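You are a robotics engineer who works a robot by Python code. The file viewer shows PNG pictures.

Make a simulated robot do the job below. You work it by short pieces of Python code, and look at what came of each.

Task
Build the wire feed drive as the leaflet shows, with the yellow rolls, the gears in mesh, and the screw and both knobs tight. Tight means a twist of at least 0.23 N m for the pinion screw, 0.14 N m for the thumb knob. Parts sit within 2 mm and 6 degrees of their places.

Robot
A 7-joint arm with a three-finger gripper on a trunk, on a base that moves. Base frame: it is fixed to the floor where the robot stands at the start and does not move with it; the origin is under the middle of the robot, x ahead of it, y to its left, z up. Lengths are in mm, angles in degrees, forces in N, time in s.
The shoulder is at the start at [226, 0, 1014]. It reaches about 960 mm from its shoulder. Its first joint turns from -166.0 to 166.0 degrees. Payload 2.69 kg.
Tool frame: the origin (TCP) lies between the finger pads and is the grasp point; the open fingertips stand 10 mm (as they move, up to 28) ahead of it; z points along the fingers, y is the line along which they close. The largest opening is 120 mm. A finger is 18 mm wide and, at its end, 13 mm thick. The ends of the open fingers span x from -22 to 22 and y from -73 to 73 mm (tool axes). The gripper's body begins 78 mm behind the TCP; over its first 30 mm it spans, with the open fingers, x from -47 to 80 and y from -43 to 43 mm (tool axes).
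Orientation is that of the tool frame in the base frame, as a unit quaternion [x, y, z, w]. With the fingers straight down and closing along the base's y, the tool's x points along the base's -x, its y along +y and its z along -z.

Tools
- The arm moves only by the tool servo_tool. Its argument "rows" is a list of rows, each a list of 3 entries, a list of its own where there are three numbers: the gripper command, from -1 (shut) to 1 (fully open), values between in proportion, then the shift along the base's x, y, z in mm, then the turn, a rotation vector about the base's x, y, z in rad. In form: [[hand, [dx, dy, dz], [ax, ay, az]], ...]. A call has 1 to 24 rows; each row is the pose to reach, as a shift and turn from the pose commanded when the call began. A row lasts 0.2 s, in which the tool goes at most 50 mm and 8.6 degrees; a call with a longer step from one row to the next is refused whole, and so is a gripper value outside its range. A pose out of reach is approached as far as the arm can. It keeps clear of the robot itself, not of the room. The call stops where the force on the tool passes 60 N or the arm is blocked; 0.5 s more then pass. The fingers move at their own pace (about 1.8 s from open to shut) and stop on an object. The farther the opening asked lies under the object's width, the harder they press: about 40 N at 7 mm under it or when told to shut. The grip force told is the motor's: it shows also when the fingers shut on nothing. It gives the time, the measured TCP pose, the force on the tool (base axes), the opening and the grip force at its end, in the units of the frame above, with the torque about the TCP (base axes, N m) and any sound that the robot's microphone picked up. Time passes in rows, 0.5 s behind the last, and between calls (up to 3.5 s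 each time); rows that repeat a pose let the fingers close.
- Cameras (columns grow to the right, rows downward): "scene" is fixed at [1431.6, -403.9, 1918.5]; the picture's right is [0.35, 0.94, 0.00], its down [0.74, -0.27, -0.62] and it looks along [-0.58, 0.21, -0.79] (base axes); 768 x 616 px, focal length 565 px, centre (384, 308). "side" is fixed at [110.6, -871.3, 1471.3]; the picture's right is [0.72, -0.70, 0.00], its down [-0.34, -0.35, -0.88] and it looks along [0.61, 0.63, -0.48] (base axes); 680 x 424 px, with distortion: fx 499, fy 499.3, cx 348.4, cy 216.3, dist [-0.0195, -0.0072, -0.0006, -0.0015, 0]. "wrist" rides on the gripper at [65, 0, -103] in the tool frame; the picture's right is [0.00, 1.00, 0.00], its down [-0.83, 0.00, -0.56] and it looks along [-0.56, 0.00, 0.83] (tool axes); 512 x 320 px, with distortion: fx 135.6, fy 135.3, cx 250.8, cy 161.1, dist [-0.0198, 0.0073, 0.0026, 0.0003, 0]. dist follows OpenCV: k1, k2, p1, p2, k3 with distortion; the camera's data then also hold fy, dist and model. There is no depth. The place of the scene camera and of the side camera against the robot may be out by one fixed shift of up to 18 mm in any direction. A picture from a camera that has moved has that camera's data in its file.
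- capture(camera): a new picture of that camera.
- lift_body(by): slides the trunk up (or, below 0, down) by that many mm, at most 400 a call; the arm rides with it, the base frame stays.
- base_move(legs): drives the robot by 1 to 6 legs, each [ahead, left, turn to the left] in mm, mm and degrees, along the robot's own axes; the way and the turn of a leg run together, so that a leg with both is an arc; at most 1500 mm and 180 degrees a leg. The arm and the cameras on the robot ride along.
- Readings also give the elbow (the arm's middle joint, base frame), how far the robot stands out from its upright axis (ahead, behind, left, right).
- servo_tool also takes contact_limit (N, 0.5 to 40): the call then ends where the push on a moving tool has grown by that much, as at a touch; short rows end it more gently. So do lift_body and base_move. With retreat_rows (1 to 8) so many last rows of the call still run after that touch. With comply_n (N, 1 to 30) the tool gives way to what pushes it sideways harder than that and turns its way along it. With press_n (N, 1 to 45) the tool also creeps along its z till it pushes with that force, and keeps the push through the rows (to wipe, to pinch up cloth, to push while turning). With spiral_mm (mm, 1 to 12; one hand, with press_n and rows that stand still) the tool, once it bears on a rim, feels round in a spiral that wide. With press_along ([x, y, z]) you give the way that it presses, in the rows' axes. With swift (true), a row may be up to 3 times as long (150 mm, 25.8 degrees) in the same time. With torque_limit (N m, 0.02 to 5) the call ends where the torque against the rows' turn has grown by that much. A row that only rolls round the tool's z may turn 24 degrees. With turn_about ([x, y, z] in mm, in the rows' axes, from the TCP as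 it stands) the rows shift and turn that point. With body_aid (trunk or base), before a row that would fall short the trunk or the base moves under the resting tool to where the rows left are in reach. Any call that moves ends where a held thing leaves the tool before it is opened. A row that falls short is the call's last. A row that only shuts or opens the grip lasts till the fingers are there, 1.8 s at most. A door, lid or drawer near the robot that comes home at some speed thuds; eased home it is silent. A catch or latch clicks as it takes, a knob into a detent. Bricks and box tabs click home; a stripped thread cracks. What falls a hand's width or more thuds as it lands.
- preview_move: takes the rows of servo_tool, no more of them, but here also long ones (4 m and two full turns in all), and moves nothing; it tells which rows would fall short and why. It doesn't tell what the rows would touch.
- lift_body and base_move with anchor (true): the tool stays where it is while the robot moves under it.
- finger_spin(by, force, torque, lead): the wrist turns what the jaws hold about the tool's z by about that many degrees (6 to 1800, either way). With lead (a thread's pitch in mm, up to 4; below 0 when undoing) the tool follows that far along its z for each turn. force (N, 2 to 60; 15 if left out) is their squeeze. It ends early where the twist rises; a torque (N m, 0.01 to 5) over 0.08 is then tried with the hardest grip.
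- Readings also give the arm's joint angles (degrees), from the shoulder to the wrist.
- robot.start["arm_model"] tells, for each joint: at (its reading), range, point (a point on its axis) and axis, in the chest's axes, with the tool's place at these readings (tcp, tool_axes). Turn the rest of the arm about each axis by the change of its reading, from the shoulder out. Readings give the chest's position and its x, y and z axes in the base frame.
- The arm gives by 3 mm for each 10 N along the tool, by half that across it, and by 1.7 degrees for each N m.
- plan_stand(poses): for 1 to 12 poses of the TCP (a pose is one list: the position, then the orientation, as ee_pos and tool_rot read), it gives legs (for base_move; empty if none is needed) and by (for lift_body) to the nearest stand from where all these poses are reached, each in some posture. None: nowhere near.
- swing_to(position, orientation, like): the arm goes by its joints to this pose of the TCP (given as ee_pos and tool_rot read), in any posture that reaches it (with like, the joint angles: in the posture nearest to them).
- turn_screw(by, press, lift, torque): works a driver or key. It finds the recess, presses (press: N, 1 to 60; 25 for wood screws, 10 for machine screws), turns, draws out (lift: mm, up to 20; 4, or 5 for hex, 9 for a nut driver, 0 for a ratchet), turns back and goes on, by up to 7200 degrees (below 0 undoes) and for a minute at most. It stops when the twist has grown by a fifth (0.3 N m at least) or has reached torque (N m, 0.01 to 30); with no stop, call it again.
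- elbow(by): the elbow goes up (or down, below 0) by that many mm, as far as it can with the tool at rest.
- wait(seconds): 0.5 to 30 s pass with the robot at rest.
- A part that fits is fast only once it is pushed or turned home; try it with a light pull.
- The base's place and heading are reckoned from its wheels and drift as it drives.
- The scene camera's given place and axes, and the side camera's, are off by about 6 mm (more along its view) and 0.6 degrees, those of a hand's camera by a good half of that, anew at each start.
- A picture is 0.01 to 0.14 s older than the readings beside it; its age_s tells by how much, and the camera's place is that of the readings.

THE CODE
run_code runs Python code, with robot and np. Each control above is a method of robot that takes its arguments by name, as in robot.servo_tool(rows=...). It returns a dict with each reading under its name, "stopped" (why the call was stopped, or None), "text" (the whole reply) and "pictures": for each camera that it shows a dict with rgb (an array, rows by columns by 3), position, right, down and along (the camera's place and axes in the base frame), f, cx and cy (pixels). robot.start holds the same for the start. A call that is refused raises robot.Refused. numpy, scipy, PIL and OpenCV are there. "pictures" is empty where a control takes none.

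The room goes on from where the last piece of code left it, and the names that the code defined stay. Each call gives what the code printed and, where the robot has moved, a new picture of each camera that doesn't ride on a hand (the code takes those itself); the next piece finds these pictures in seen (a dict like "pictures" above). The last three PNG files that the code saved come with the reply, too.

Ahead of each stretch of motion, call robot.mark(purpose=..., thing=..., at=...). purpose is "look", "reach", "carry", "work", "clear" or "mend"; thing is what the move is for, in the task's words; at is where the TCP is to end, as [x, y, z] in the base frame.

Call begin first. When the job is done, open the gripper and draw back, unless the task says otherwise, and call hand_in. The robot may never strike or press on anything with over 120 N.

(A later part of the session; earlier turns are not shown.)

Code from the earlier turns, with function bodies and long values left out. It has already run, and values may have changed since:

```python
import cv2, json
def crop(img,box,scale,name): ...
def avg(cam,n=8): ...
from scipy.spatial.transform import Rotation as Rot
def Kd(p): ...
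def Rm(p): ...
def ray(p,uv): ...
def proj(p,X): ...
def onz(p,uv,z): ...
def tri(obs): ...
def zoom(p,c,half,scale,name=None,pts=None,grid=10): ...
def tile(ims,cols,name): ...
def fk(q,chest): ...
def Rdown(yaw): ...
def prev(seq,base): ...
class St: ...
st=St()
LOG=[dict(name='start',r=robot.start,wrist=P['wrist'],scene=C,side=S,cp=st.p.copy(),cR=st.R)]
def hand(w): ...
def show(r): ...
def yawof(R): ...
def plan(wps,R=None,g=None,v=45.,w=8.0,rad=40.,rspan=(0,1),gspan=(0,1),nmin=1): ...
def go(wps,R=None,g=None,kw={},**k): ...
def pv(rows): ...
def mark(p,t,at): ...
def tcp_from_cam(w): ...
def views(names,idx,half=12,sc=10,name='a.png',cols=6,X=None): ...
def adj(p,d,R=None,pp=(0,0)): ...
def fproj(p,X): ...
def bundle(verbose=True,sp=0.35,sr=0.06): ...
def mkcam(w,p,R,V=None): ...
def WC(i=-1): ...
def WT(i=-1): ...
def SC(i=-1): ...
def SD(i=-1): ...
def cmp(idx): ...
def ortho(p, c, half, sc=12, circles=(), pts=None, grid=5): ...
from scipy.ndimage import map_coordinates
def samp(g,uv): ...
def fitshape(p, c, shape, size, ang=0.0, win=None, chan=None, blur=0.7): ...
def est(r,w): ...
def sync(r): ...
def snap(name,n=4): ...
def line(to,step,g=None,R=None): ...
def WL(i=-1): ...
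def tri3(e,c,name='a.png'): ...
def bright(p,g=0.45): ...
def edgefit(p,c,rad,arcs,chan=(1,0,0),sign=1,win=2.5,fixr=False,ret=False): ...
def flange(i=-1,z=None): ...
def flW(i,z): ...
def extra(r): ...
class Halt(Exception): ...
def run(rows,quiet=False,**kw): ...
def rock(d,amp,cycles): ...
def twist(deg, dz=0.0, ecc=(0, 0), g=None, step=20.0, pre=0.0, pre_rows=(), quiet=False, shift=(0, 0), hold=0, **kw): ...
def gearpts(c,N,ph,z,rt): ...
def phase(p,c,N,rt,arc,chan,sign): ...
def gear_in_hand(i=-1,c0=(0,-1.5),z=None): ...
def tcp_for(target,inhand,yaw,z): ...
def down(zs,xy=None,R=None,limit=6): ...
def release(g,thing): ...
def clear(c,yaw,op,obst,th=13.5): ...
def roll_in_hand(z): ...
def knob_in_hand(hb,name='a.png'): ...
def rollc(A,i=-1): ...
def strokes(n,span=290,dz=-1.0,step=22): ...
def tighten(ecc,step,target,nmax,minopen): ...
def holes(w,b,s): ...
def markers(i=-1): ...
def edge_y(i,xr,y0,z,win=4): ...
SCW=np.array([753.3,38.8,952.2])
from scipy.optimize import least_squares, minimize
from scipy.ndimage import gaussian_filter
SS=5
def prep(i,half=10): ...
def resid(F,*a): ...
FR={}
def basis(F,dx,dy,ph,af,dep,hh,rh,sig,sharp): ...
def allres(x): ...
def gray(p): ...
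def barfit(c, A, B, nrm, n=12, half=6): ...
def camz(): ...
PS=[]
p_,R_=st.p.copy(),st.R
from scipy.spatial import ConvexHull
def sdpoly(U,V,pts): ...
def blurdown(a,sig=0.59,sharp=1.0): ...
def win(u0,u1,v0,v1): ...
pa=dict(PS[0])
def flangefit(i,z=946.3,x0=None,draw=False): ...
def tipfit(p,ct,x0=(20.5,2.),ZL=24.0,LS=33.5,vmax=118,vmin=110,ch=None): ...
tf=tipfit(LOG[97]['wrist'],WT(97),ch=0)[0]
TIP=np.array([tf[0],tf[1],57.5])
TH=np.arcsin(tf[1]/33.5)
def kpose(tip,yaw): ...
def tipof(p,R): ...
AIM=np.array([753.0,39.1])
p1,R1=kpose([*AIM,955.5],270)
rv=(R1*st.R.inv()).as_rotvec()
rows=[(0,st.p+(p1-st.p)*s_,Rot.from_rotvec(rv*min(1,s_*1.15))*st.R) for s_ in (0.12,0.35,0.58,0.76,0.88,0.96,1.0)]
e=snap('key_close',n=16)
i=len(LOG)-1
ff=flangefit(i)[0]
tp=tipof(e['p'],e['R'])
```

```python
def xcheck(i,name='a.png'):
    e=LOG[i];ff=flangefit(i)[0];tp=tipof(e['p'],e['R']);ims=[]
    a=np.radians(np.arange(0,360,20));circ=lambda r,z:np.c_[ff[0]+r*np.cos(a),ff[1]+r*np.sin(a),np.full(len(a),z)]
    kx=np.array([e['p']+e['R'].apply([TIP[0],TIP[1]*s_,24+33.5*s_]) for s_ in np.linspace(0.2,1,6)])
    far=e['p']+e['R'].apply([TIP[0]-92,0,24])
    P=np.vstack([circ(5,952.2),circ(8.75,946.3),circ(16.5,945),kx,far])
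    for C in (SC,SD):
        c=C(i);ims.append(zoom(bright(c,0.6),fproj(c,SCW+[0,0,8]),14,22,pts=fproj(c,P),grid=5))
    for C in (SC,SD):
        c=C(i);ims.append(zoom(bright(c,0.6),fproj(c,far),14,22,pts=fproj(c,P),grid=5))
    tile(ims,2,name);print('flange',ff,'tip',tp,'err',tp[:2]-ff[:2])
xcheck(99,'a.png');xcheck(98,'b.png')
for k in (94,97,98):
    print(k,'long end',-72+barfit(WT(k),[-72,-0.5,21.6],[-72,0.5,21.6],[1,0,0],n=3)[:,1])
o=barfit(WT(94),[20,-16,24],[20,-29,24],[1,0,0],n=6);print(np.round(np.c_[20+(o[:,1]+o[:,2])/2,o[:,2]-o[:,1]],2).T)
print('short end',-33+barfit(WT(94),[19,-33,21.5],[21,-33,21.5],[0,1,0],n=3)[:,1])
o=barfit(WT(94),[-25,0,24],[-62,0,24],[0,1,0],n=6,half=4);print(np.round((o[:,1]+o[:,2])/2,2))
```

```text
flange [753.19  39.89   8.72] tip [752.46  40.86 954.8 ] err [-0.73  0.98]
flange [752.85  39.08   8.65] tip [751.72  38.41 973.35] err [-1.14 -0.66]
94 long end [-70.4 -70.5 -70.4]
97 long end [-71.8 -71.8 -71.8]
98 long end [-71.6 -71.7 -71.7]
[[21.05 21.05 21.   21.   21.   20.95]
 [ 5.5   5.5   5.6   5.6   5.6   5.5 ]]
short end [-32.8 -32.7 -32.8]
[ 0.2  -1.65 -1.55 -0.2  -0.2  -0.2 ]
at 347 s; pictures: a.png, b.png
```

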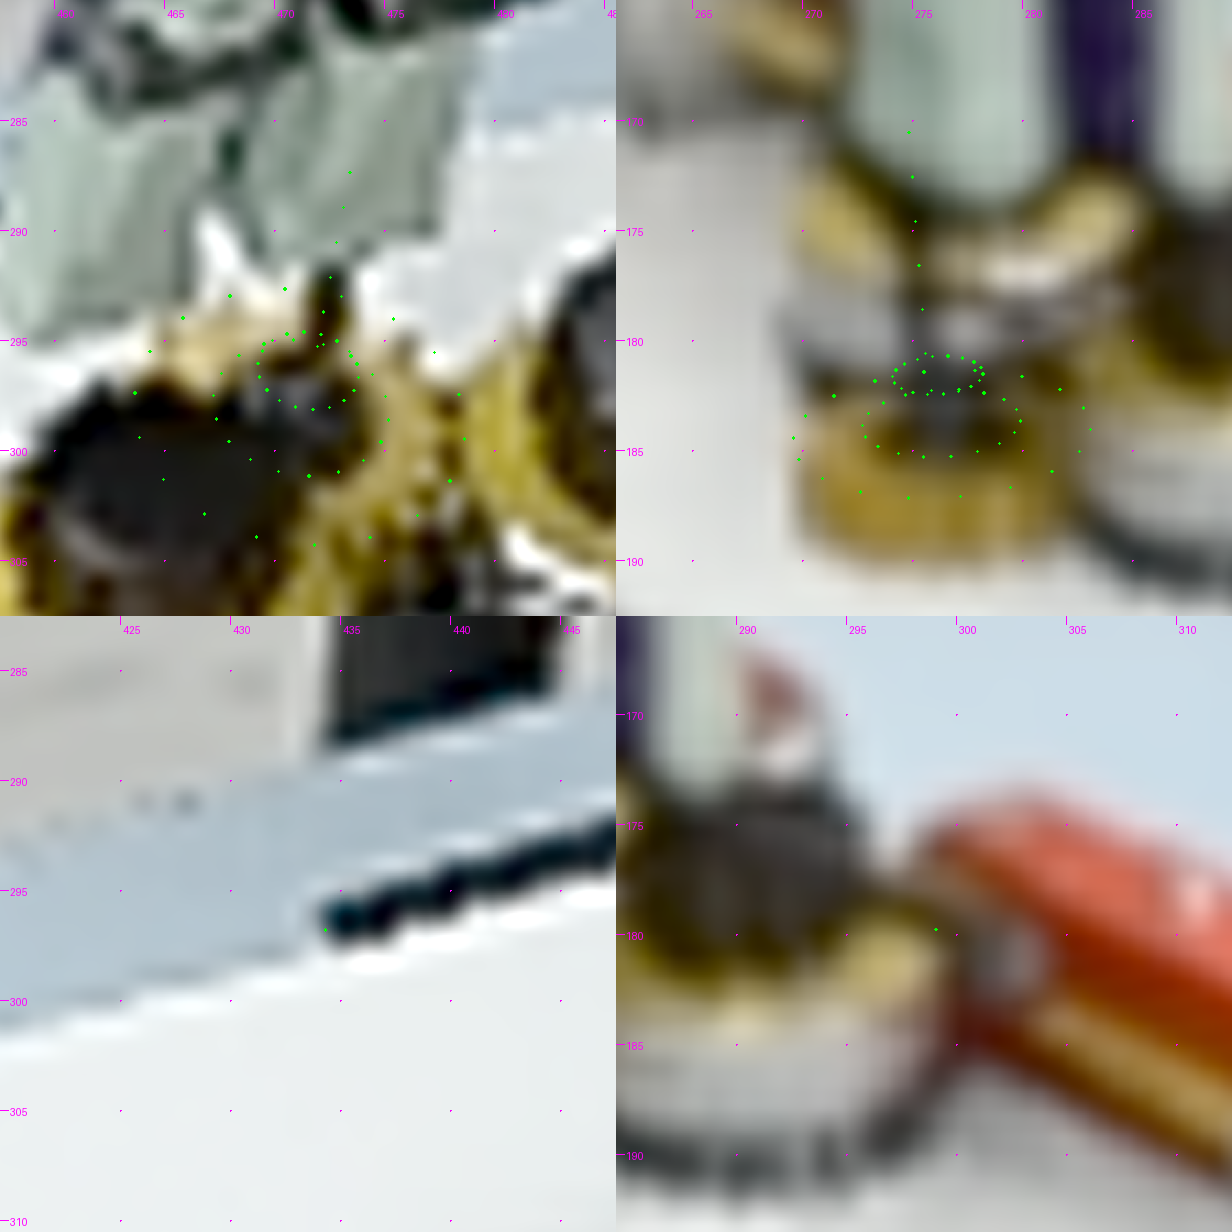

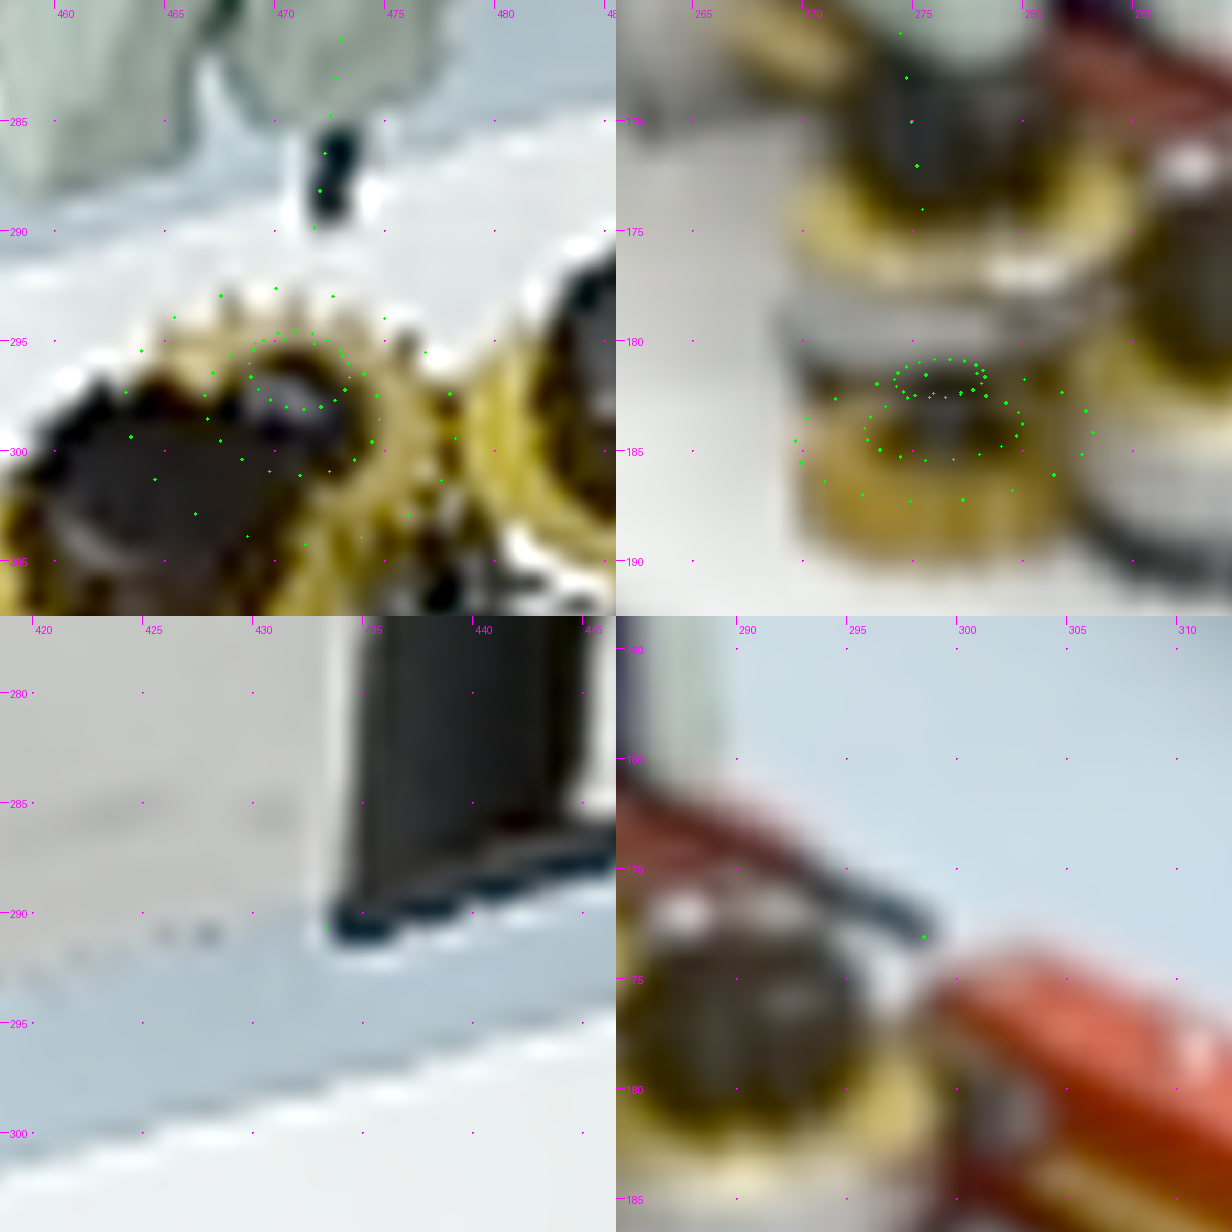

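```python
TIP=np.array([20.1,2.05,56.5])
def kerr(name,n=8):
    e=snap(name,n=n);i=len(LOG)-1;ff=flangefit(i,z=946.0)[0];tp=tipof(e['p'],e['R'])
    print('   flange',ff,'tip',tp,'err',tp[:2]-ff[:2],'cmd tip',tipof(st.p,st.R));return tp[:2]-ff[:2],tp[2]
d=np.array([0.65,-1.35,-2.2])
r=run([(0,st.p+d*s_,st.R) for s_ in (0.5,1.0)],contact_limit=3)
er,zt=kerr('key_c2')
if np.linalg.norm(er)<0.9 and not r['stopped']:
    p0=st.p.copy()
    r=run([(0,p0+np.r_[-0.8*er,-dz],st.R) for dz in (0.7,1.5,2.4,3.3,4.2,5.1)],contact_limit=3)
    er,zt=kerr('key_touch')
i=len(LOG)-1;e=LOG[i]
tile([zoom(bright(e['wrist'],0.7),(250,118),(20,20),15,grid=10),zoom(SC(i),fproj(SC(i),SCW+[0,0,15]),20,15),zoom(SD(i),fproj(SD(i),SCW+[0,0,15]),20,15)],3,'a.png')
```

```text
t: 348.0 | ee_pos: [756.8, 17.1, 1009.5] | tool_rot: [0.705, 0.709, -0.019, -0.021] | force: [0.1, -0.1, 0.0] | moment: [0.0, -0.01, -0.01] | opening: 5.4 | grasp_force: 38.0 | joint angles: [-85.4, 112.4, 49.7, 137.0, 42.4, 99.0, -153.6] | elbow: [588.3, 319.8, 1173.9]
   >> joints allow a turn about the tool's z of: [340.0, 0.0]
   >> stops so far: 2, the hardest at 75 N
[100] key_c2: cmd [ 755.09   17.91 1010.82] yaw 270.00 | est [ 756.01   18.09 1009.85] yaw 270.34 tilt [-3.29  0.11]
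   flange [753.55  39.2    8.83] tip [754.7   38.31 953.37] err [ 1.14 -0.89] cmd tip [753.75  38.01 954.3 ]
at 348 s; pictures: scene, side, a.png
```

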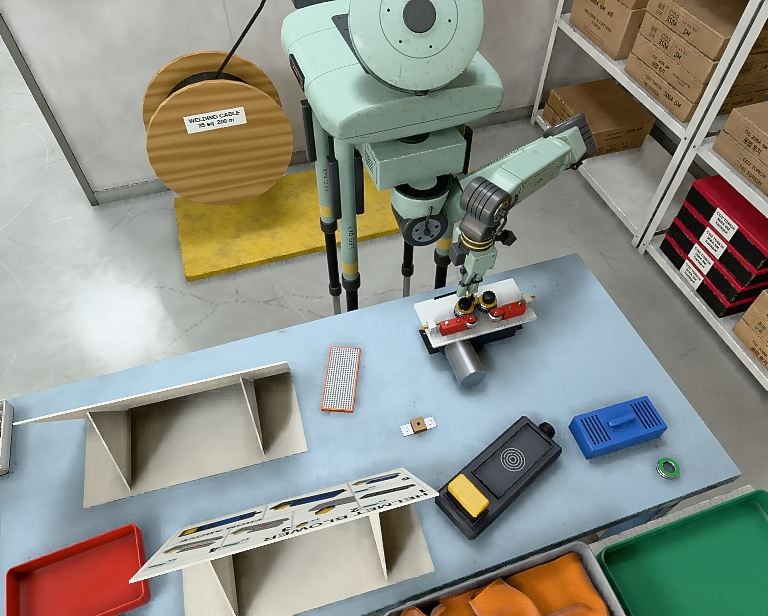

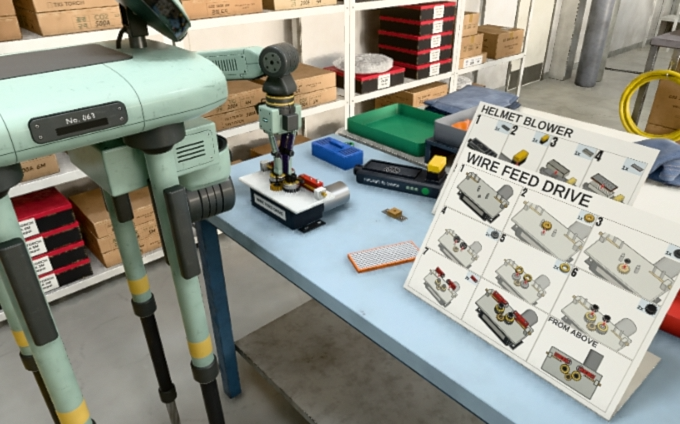

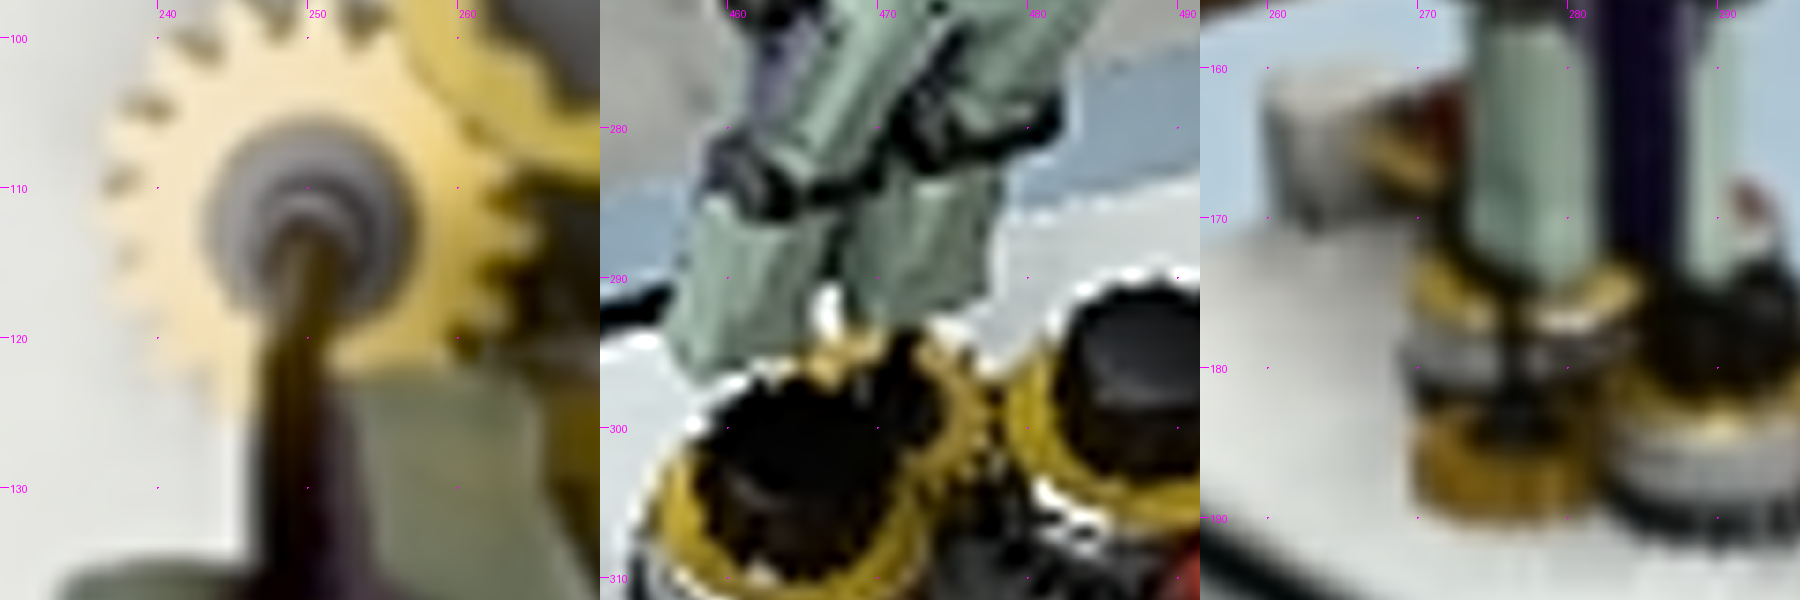

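```python
mark('work','pinion screw',kpose([753,38.7,948.5],260)[0])
AIM=np.array([752.95,38.7])
r=run([(0,*kpose([*AIM,z],270)) for z in (954.0,953.3,952.5,951.7,950.9,950.0,949.0,948.0)],contact_limit=3)
er,zt=kerr('key_touch')
def kshow():
    i=len(LOG)-1;e=LOG[i]
    tile([zoom(bright(e['wrist'],0.7),(250,118),(20,20),15,grid=10),zoom(bright(e['wrist'],0.7),(250,185),(20,20),15,grid=10),zoom(SD(i),fproj(SD(i),SCW+[0,0,15]),20,15)],3,'a.png')
kshow()
```

```text
t: 349.5 | ee_pos: [753.2, 18.5, 1007.9] | tool_rot: [0.705, 0.709, -0.019, -0.021] | force: [1.3, -0.2, -0.1] | moment: [-0.01, -0.04, -0.02] | opening: 5.4 | grasp_force: 38.5 | joint angles: [-85.7, 112.1, 49.7, 137.4, 42.5, 99.0, -153.6] | elbow: [581.7, 322.0, 1174.2]
   >> joints allow a turn about the tool's z of: [340.0, 0.0]
   >> stops so far: 2, the hardest at 75 N
   >> stopped in row 5: the force on the tool changed by as much as was asked; the commanded pose now lies on the row's line, as far along as the tool got
   STOPPED stopped in row 5: the force on the tool changed by as much as was asked; the commanded pose now lies on the row's line, as far along as the tool got
[101] key_touch: cmd [ 754.29   18.6  1008.13] yaw 270.00 | est [ 753.63   19.32 1008.13] yaw 270.36 tilt [-3.26  0.12]
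   flange [752.47  39.45   8.73] tip [752.33  39.55 951.66] err [-0.14  0.1 ] cmd tip [752.95  38.7  951.61]
at 350 s; pictures: scene, side, a.png
```

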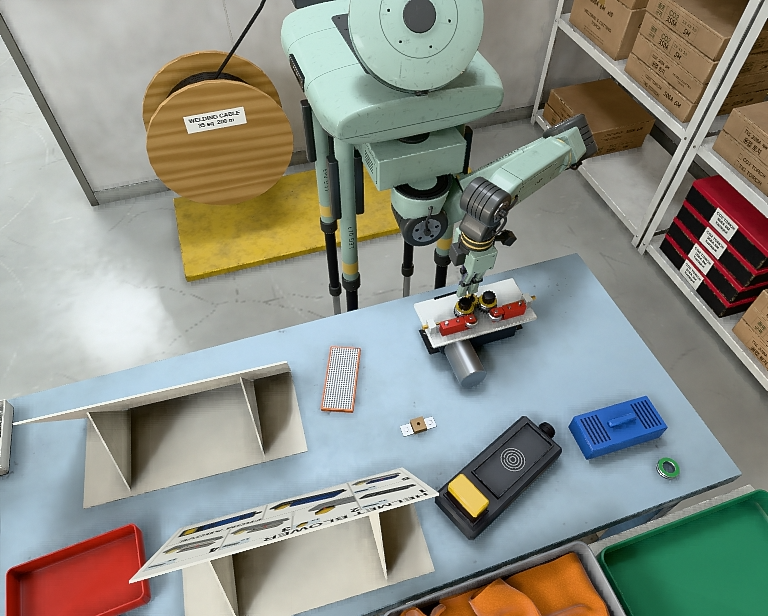

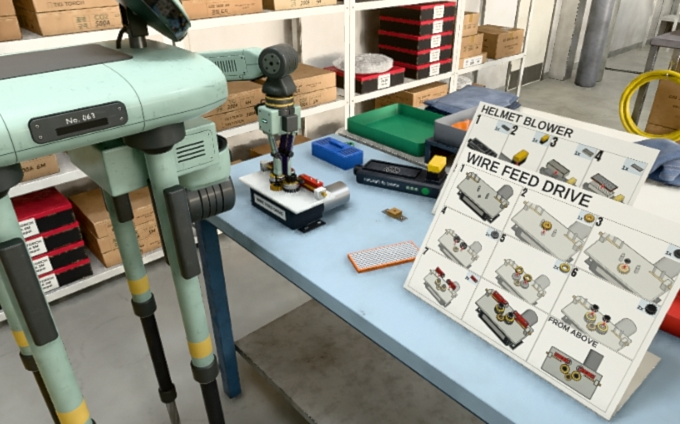

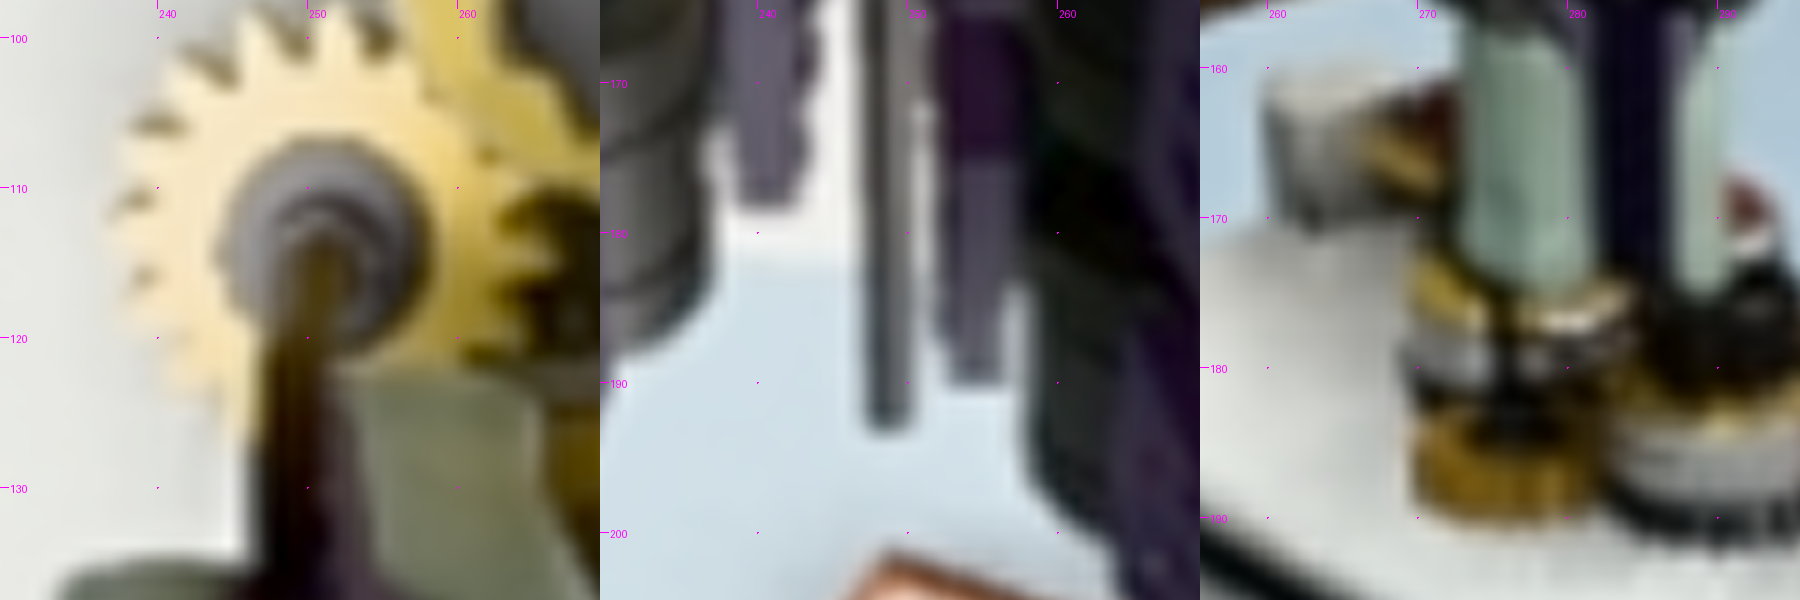

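```python
def ktorque(r):
    R=Rot.from_quat(r['tool_rot']);M=np.array(r['moment'])-np.cross(R.apply(TIP)/1000,r['force']);return M
def kturn(deg,step,dz0=0.,hold=0,**kw):
    a=st.R.apply(TIP);n=int(np.ceil(abs(deg)/step))
    rows=[[-1.,[0,0,float(dz0)],[0,0,float(np.radians(deg*i/n))]] for i in list(range(1,n+1))+[n]*hold]
    r=robot.servo_tool(rows=rows,turn_about=[float(x) for x in a],**kw);st.r=r
    if r['stopped'] or 'press_n' in kw: sync(r)
    else:
        Rz=Rot.from_euler('z',deg,degrees=True);st.p=st.p+a-Rz.apply(a)+[0,0,dz0];st.R=Rz*st.R
    show(r);print('   torque about the screw',ktorque(r));return r
r=kturn(-46,2.0,dz0=-0.6,press_n=4.5,press_along=[0,0,-1],torque_limit=0.15)
er,zt=kerr('key_turn');kshow()
```

```text
t: 354.4 | ee_pos: [739.1, 22.2, 1007.2] | tool_rot: [0.926, 0.377, -0.01, -0.026] | force: [0.6, -3.1, 6.4] | moment: [-0.01, -0.06, -0.02] | opening: 5.4 | grasp_force: 38.9 | joint angles: [-76.8, 101.6, 44.6, 139.9, 44.4, 109.9, -119.7] | elbow: [635.2, 334.9, 1115.3]
   >> joints allow a turn about the tool's z of: [290.0, -40.0]
   >> stops so far: 2, the hardest at 75 N
   torque about the screw [0.07 0.06 0.03]
[102] key_turn: cmd [ 739.16   23.36 1007.38] yaw 224.31 | est [ 739.16   23.36 1007.38] yaw 224.31 tilt [-2.22  2.29]
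   flange [753.11  38.81   8.75] tip [752.79  38.19 950.85] err [-0.32 -0.62] cmd tip [752.79  38.19 950.85]
at 354 s; pictures: scene, side, a.png
```

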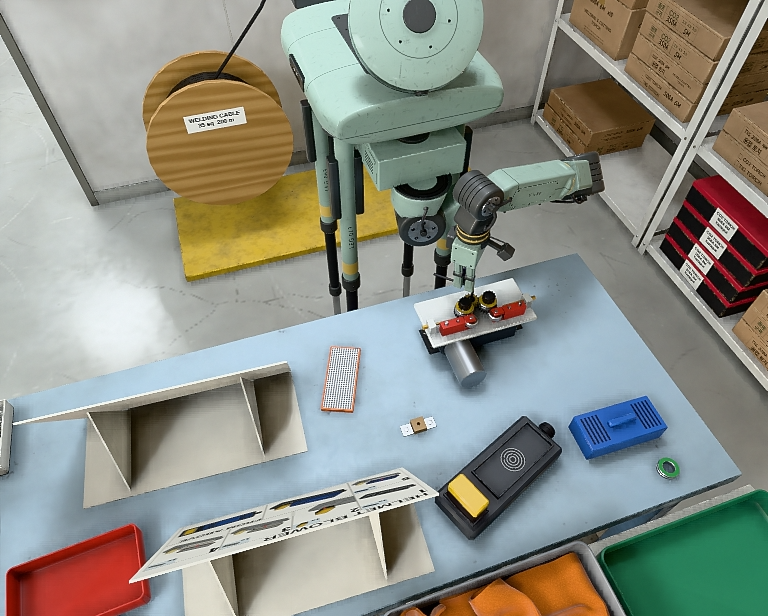

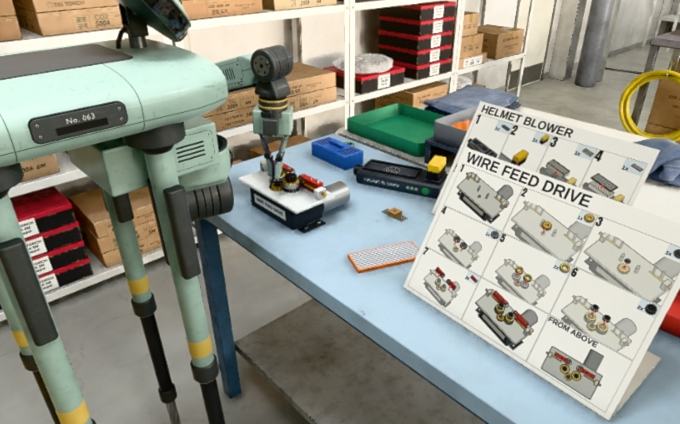

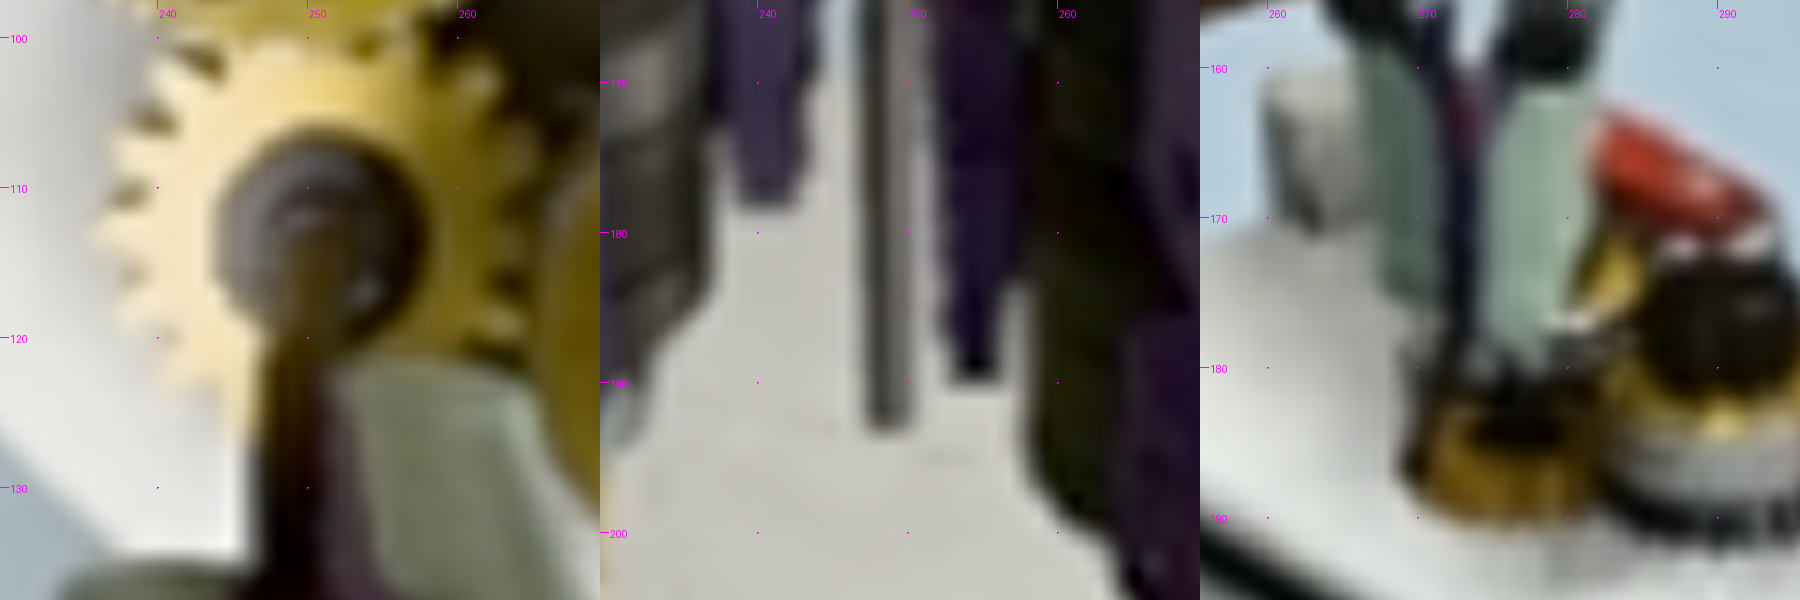

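```python
ks=[55,56,72,73,74,75,76,79,80,81,98]
for k in ks:
    F=prep(k);F['x0']=flangefit(k,z=945.8)[0][:2]-SCW[:2]
    Pc=F['P'][SS//2::SS,SS//2::SS]-F['x0'];slc=F['sl'][SS//2::SS,SS//2::SS]
    F['m']=(np.linalg.norm(Pc,axis=-1)<6.0)&(np.linalg.norm(Pc+slc*5.5,axis=-1)<7.0)
    if k==98: F['m']&=Pc[...,1]>-2.6
    FR[k]=F
def basis(F,dx,dy,ph,af,dep,hh,rh,sig,sharp,zt):
    sl=F['sl'];P=F['P']-[dx,dy]-sl*zt;soft=lambda x:.5+.5*np.tanh(x/0.14)
    r=np.linalg.norm(P,axis=-1);top=soft(rh-r)
    A=np.radians(ph+60*np.arange(6));N=np.stack([np.cos(A),np.sin(A)],1)
    pn=P@N.T;sn=sl@N.T;inh=soft(af/2-pn).prod(-1);flo=soft(af/2-(pn+sn*dep)).prod(-1)
    wall=inh*(1-flo);w=np.exp((pn+sn*dep/2)/0.25-((pn+sn*dep/2)/0.25).max(-1,keepdims=True));wn=(w/w.sum(-1,keepdims=True))@N
    tt=np.clip(-(P*sl).sum(-1)/((sl*sl).sum(-1)+1e-9),0,hh);Q=P+sl*tt[...,None];rq=np.linalg.norm(Q,axis=-1)
    side=(1-top)*soft(rh+0.3-rq);fl=(1-top)-side;ann=top-inh;px,py=P[...,0]/5,P[...,1]/5;qx,qy=Q[...,0]/5,Q[...,1]/5
    rim=top*soft(r-(rh-0.7))
    L=[ann,ann*px,ann*py,rim,rim*px,rim*py,inh*flo,wall,wall*wn[...,0],wall*wn[...,1],side,side*qx,side*qy,side*(qx*qx-qy*qy),side*qx*qy*2,fl,fl*qx,fl*qy]
    return np.stack([blurdown(l,sig,sharp) for l in L],-1)
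def resid(F,*a):
    B=basis(F,*a)[F['m']];y=F['g'][F['m']];y=(y-y.mean())/y.std();lam=0.02
    co=np.linalg.solve(B.T@B+lam*np.eye(B.shape[1]),B.T@y)
    return np.r_[B@co-y,np.sqrt(lam)*co]
G0=np.array([5.4,3.5,5.5,4.9,0.6,0.8,0.])
def gfit(ph,G):
    f=lambda x:np.r_[np.concatenate([resid(FR[k],*FR[k]['x0'],ph,*x) for k in ks]),(x-G0)*0.3]
    s=least_squares(f,G,diff_step=None,max_nfev=12);return s.x,2*s.cost
for ph in (0,15,30,45):
    G,c_=gfit(ph,G0);print(ph,np.round(G,2),round(c_,2))
phs=np.arange(0,60,5);tot=0
for k in ks:
    F=FR[k];sc=np.array([2*least_squares(lambda x:np.r_[resid(F,*x,ph,*G),(x-F['x0'])*2],F['x0'],max_nfev=8).cost for ph in phs])
    z=-(sc*np.exp(1j*np.radians(phs*6))).mean();tot=tot+sc
    print(k,np.round(sc,1),'phase',round(np.degrees(np.angle(z))/6%60,1),'amp',round(abs(z)/sc.mean(),3))
z=-(tot*np.exp(1j*np.radians(phs*6))).mean();print(np.round(tot,1),np.degrees(np.angle(z))/6%60)
```

```text
0 [5.2  3.54 6.19 4.51 0.66 1.91 0.37] 76.12
15 [5.05 3.08 6.06 4.49 0.66 1.78 0.2 ] 81.71
30 [5.05 3.   6.15 4.49 0.65 1.76 0.22] 77.94
45 [5.13 3.21 6.19 4.49 0.65 1.83 0.26] 72.49
55 [13.9 14.1 14.4 14.6 14.6 14.5 14.2 13.8 13.6 13.6 13.6 13.7] phase 47.3 amp 0.018
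56 [11.2 11.8 12.4 12.8 12.9 12.7 12.4 11.9 11.5 11.1 10.9 10.9] phase 50.7 amp 0.043
72 [1.5 1.5 1.5 1.5 1.6 1.6 1.6 1.6 1.5 1.5 1.5 1.5] phase 56.2 amp 0.019
73 [2.5 2.5 2.4 2.3 2.3 2.3 2.3 2.3 2.3 2.4 2.4 2.5] phase 29.0 amp 0.024
74 [5.3 5.4 5.5 5.6 5.6 5.5 5.4 5.2 5.1 5.1 5.2 5.2] phase 45.0 amp 0.024
75 [11.7 11.7 11.7 11.6 11.5 11.3 11.  10.9 10.8 10.9 11.2 11.5] phase 38.0 amp 0.02
76 [4.9 4.9 4.9 4.9 4.8 4.6 4.5 4.4 4.4 4.5 4.6 4.8] phase 37.6 amp 0.029
79 [4.2 4.3 4.4 4.4 4.3 4.2 4.2 4.2 4.2 4.1 4.  4. ] phase 45.7 amp 0.02
80 [4.3 5.  5.6 6.  6.1 5.9 5.5 4.9 4.3 3.7 3.5 3.7] phase 49.6 amp 0.131
81 [8.6 9.1 9.5 9.7 9.5 9.2 8.9 8.7 8.5 8.1 8.  8.2] phase 47.3 amp 0.044
98 [1.4 1.5 1.5 1.5 1.5 1.5 1.5 1.5 1.4 1.4 1.4 1.4] phase 48.9 amp 0.02
[69.5 71.9 73.9 74.9 74.7 73.3 71.3 69.3 67.6 66.4 66.3 67.4] 47.133558650746316
at 354 s; pictures: none, as the robot has not moved
```

```python
r=kturn(-26.5,3.0,dz0=1.0,torque_limit=0.15)
er,zt=kerr('key_turn2');kshow()
```

```text
t: 356.6 | ee_pos: [733.4, 31.3, 1007.9] | tool_rot: [0.988, 0.154, -0.005, -0.026] | force: [2.1, -3.5, 1.4] | moment: [-0.15, -0.11, -0.05] | opening: 5.4 | grasp_force: 39.1 | joint angles: [-84.5, 106.4, 44.3, 141.1, 43.4, 105.4, -86.4] | elbow: [589.4, 335.2, 1141.9]
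   >> joints allow a turn about the tool's z of: [270.0, -20.0]
   >> stops so far: 2, the hardest at 75 N
   torque about the screw [0.04 0.04 0.03]
[103] key_turn2: cmd [ 733.97   31.   1008.38] yaw 197.81 | est [ 733.11   32.68 1007.71] yaw 197.67 tilt [-1.01  2.92]
   flange [752.77  39.48   8.62] tip [751.88  39.71 951.15] err [-0.89  0.22] cmd tip [752.79  38.19 951.85]
at 357 s; pictures: scene, side, a.png
```

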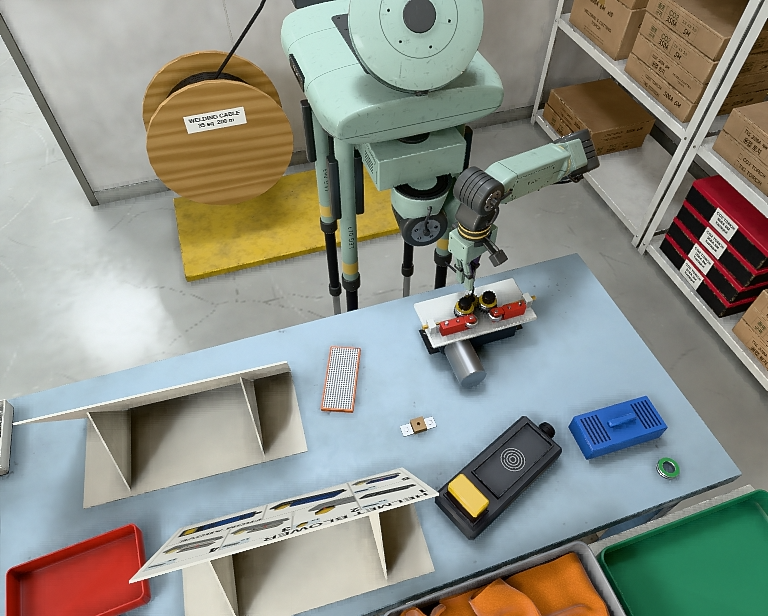

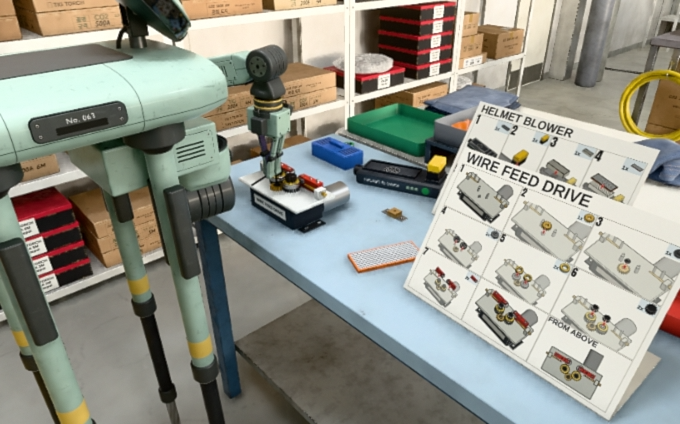

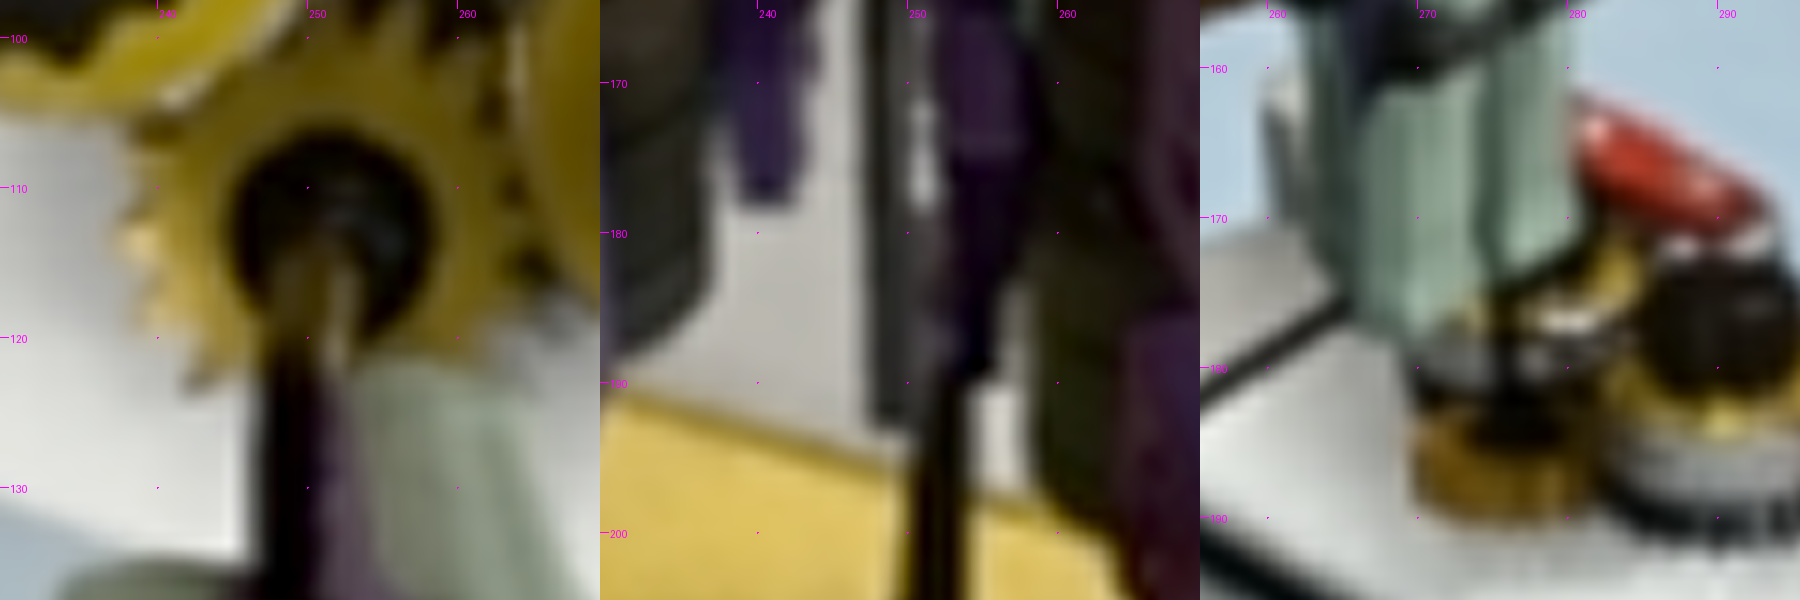

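```python
p0=st.p.copy();sh=np.array([0.55,-0.7,0])
r=run([(0,p0+sh*min(1,0.5*(k+1))-[0,0,dz],st.R) for k,dz in enumerate((0.3,0.8,1.4,2.1,2.8,3.5,4.2,4.9))],contact_limit=8)
print(ktorque(r));er,zt=kerr('key_push');kshow()
```

```text
t: 358.3 | ee_pos: [734.2, 30.2, 1004.9] | tool_rot: [0.988, 0.155, -0.003, -0.03] | force: [-0.6, -0.3, 5.8] | moment: [0.03, -0.12, -0.05] | opening: 5.4 | grasp_force: 38.9 | joint angles: [-84.2, 106.7, 44.8, 141.6, 43.9, 104.9, -86.8] | elbow: [591.1, 333.8, 1143.3]
   >> joints allow a turn about the tool's z of: [270.0, -20.0]
   >> stops so far: 2, the hardest at 75 N
[ 0.   -0.04 -0.05]
[104] key_push: cmd [ 734.52   30.3  1003.48] yaw 197.81 | est [ 733.95   31.04 1004.68] yaw 197.82 tilt [-0.83  3.38]
   flange [753.39  38.99   8.61] tip [752.89  38.57 948.25] err [-0.49 -0.42] cmd tip [753.34  37.49 946.95]
at 358 s; pictures: scene, side, a.png
```

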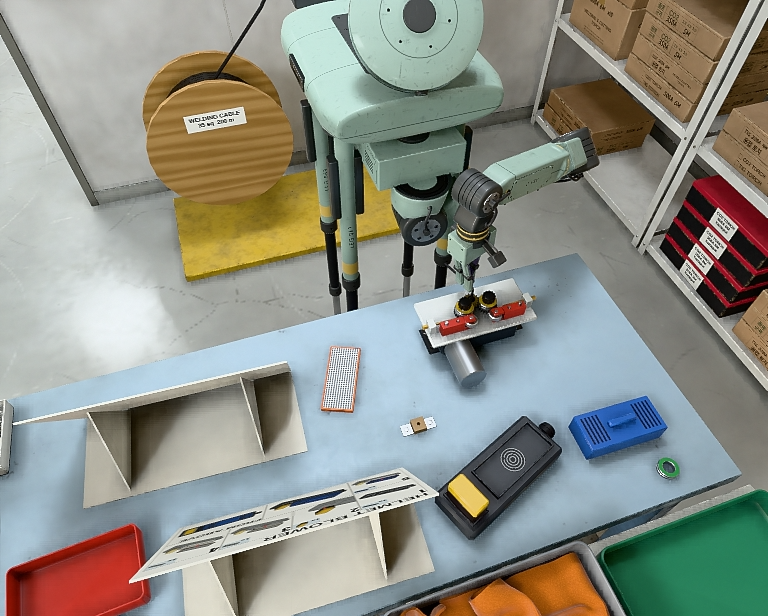

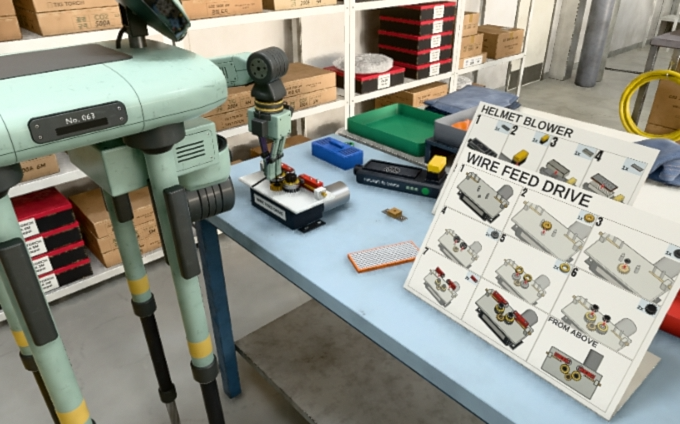

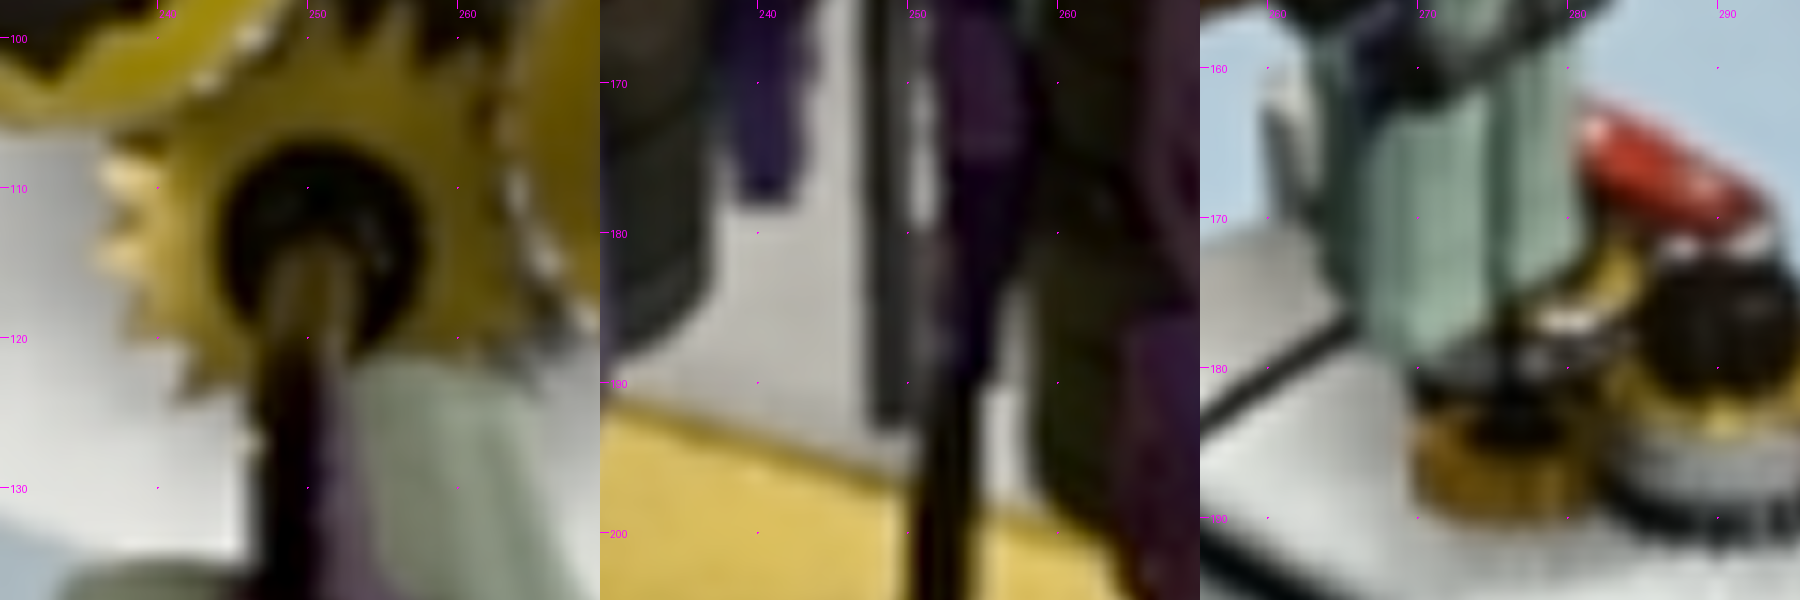

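```python
TIP=np.array([20.6,2.05,56.5])
r=kturn(-20,1.0,torque_limit=0.25)
for k in range(8):
    Tq=ktorque(r)[2]
    if Tq>=0.34 or np.linalg.norm(r['force'][:2])>10 or r['opening']>7.5: break
    r=kturn(-1.0 if Tq<0.2 else -0.8,1.0,dz0=-0.5 if r['force'][2]<2.5 else 0.)
er,zt=kerr('key_tight');kshow()
```

```text
t: 361.2 | ee_pos: [733.7, 34.3, 1004.4] | tool_rot: [0.997, 0.068, -0.003, -0.028] | force: [1.0, -1.9, 0.1] | moment: [-0.06, 0.07, 0.15] | opening: 5.4 | grasp_force: 38.2 | joint angles: [-85.3, 106.4, 44.2, 141.6, 43.9, 105.0, -76.0] | elbow: [585.6, 336.8, 1137.9]
   >> joints allow a turn about the tool's z of: [250.0, -20.0]
   >> stops so far: 2, the hardest at 75 N
   >> stopped in row 13: the torque grew by the amount asked; the commanded pose is now the measured one
   STOPPED stopped in row 13: the torque grew by the amount asked; the commanded pose is now the measured one
   torque about the screw [0.05 0.13 0.19]
t: 361.6 | ee_pos: [733.9, 34.6, 1004.5] | tool_rot: [0.998, 0.064, -0.004, -0.027] | force: [-0.8, -1.6, 0.2] | moment: [-0.12, 0.21, 0.28] | opening: 5.4 | grasp_force: 38.8 | joint angles: [-85.2, 106.1, 44.4, 141.5, 43.8, 105.2, -75.4] | elbow: [585.4, 336.3, 1141.1]
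   >> joints allow a turn about the tool's z of: [250.0, -20.0]
   >> stops so far: 2, the hardest at 75 N
   torque about the screw [-0.03  0.17  0.31]
t: 362.1 | ee_pos: [733.7, 34.7, 1004.4] | tool_rot: [0.998, 0.06, -0.003, -0.027] | force: [2.4, -3.7, 3.7] | moment: [-0.17, 0.25, 0.45] | opening: 5.4 | grasp_force: 38.5 | joint angles: [-86.2, 106.9, 44.4, 141.6, 43.8, 104.3, -74.1] | elbow: [580.5, 332.1, 1145.2]
   >> joints allow a turn about the tool's z of: [250.0, -20.0]
   >> stops so far: 2, the hardest at 75 N
   torque about the screw [0.03 0.46 0.53]
[105] key_tight: cmd [ 733.12   35.23 1003.4 ] yaw 186.00 | est [ 732.89   35.16 1004.28] yaw 186.79 tilt [-0.6   3.01]
   flange [753.13  39.19   8.62] tip [753.    38.53 947.66] err [-0.13 -0.66] cmd tip [753.39  38.51 946.84]
at 362 s; pictures: scene, side, a.png
```

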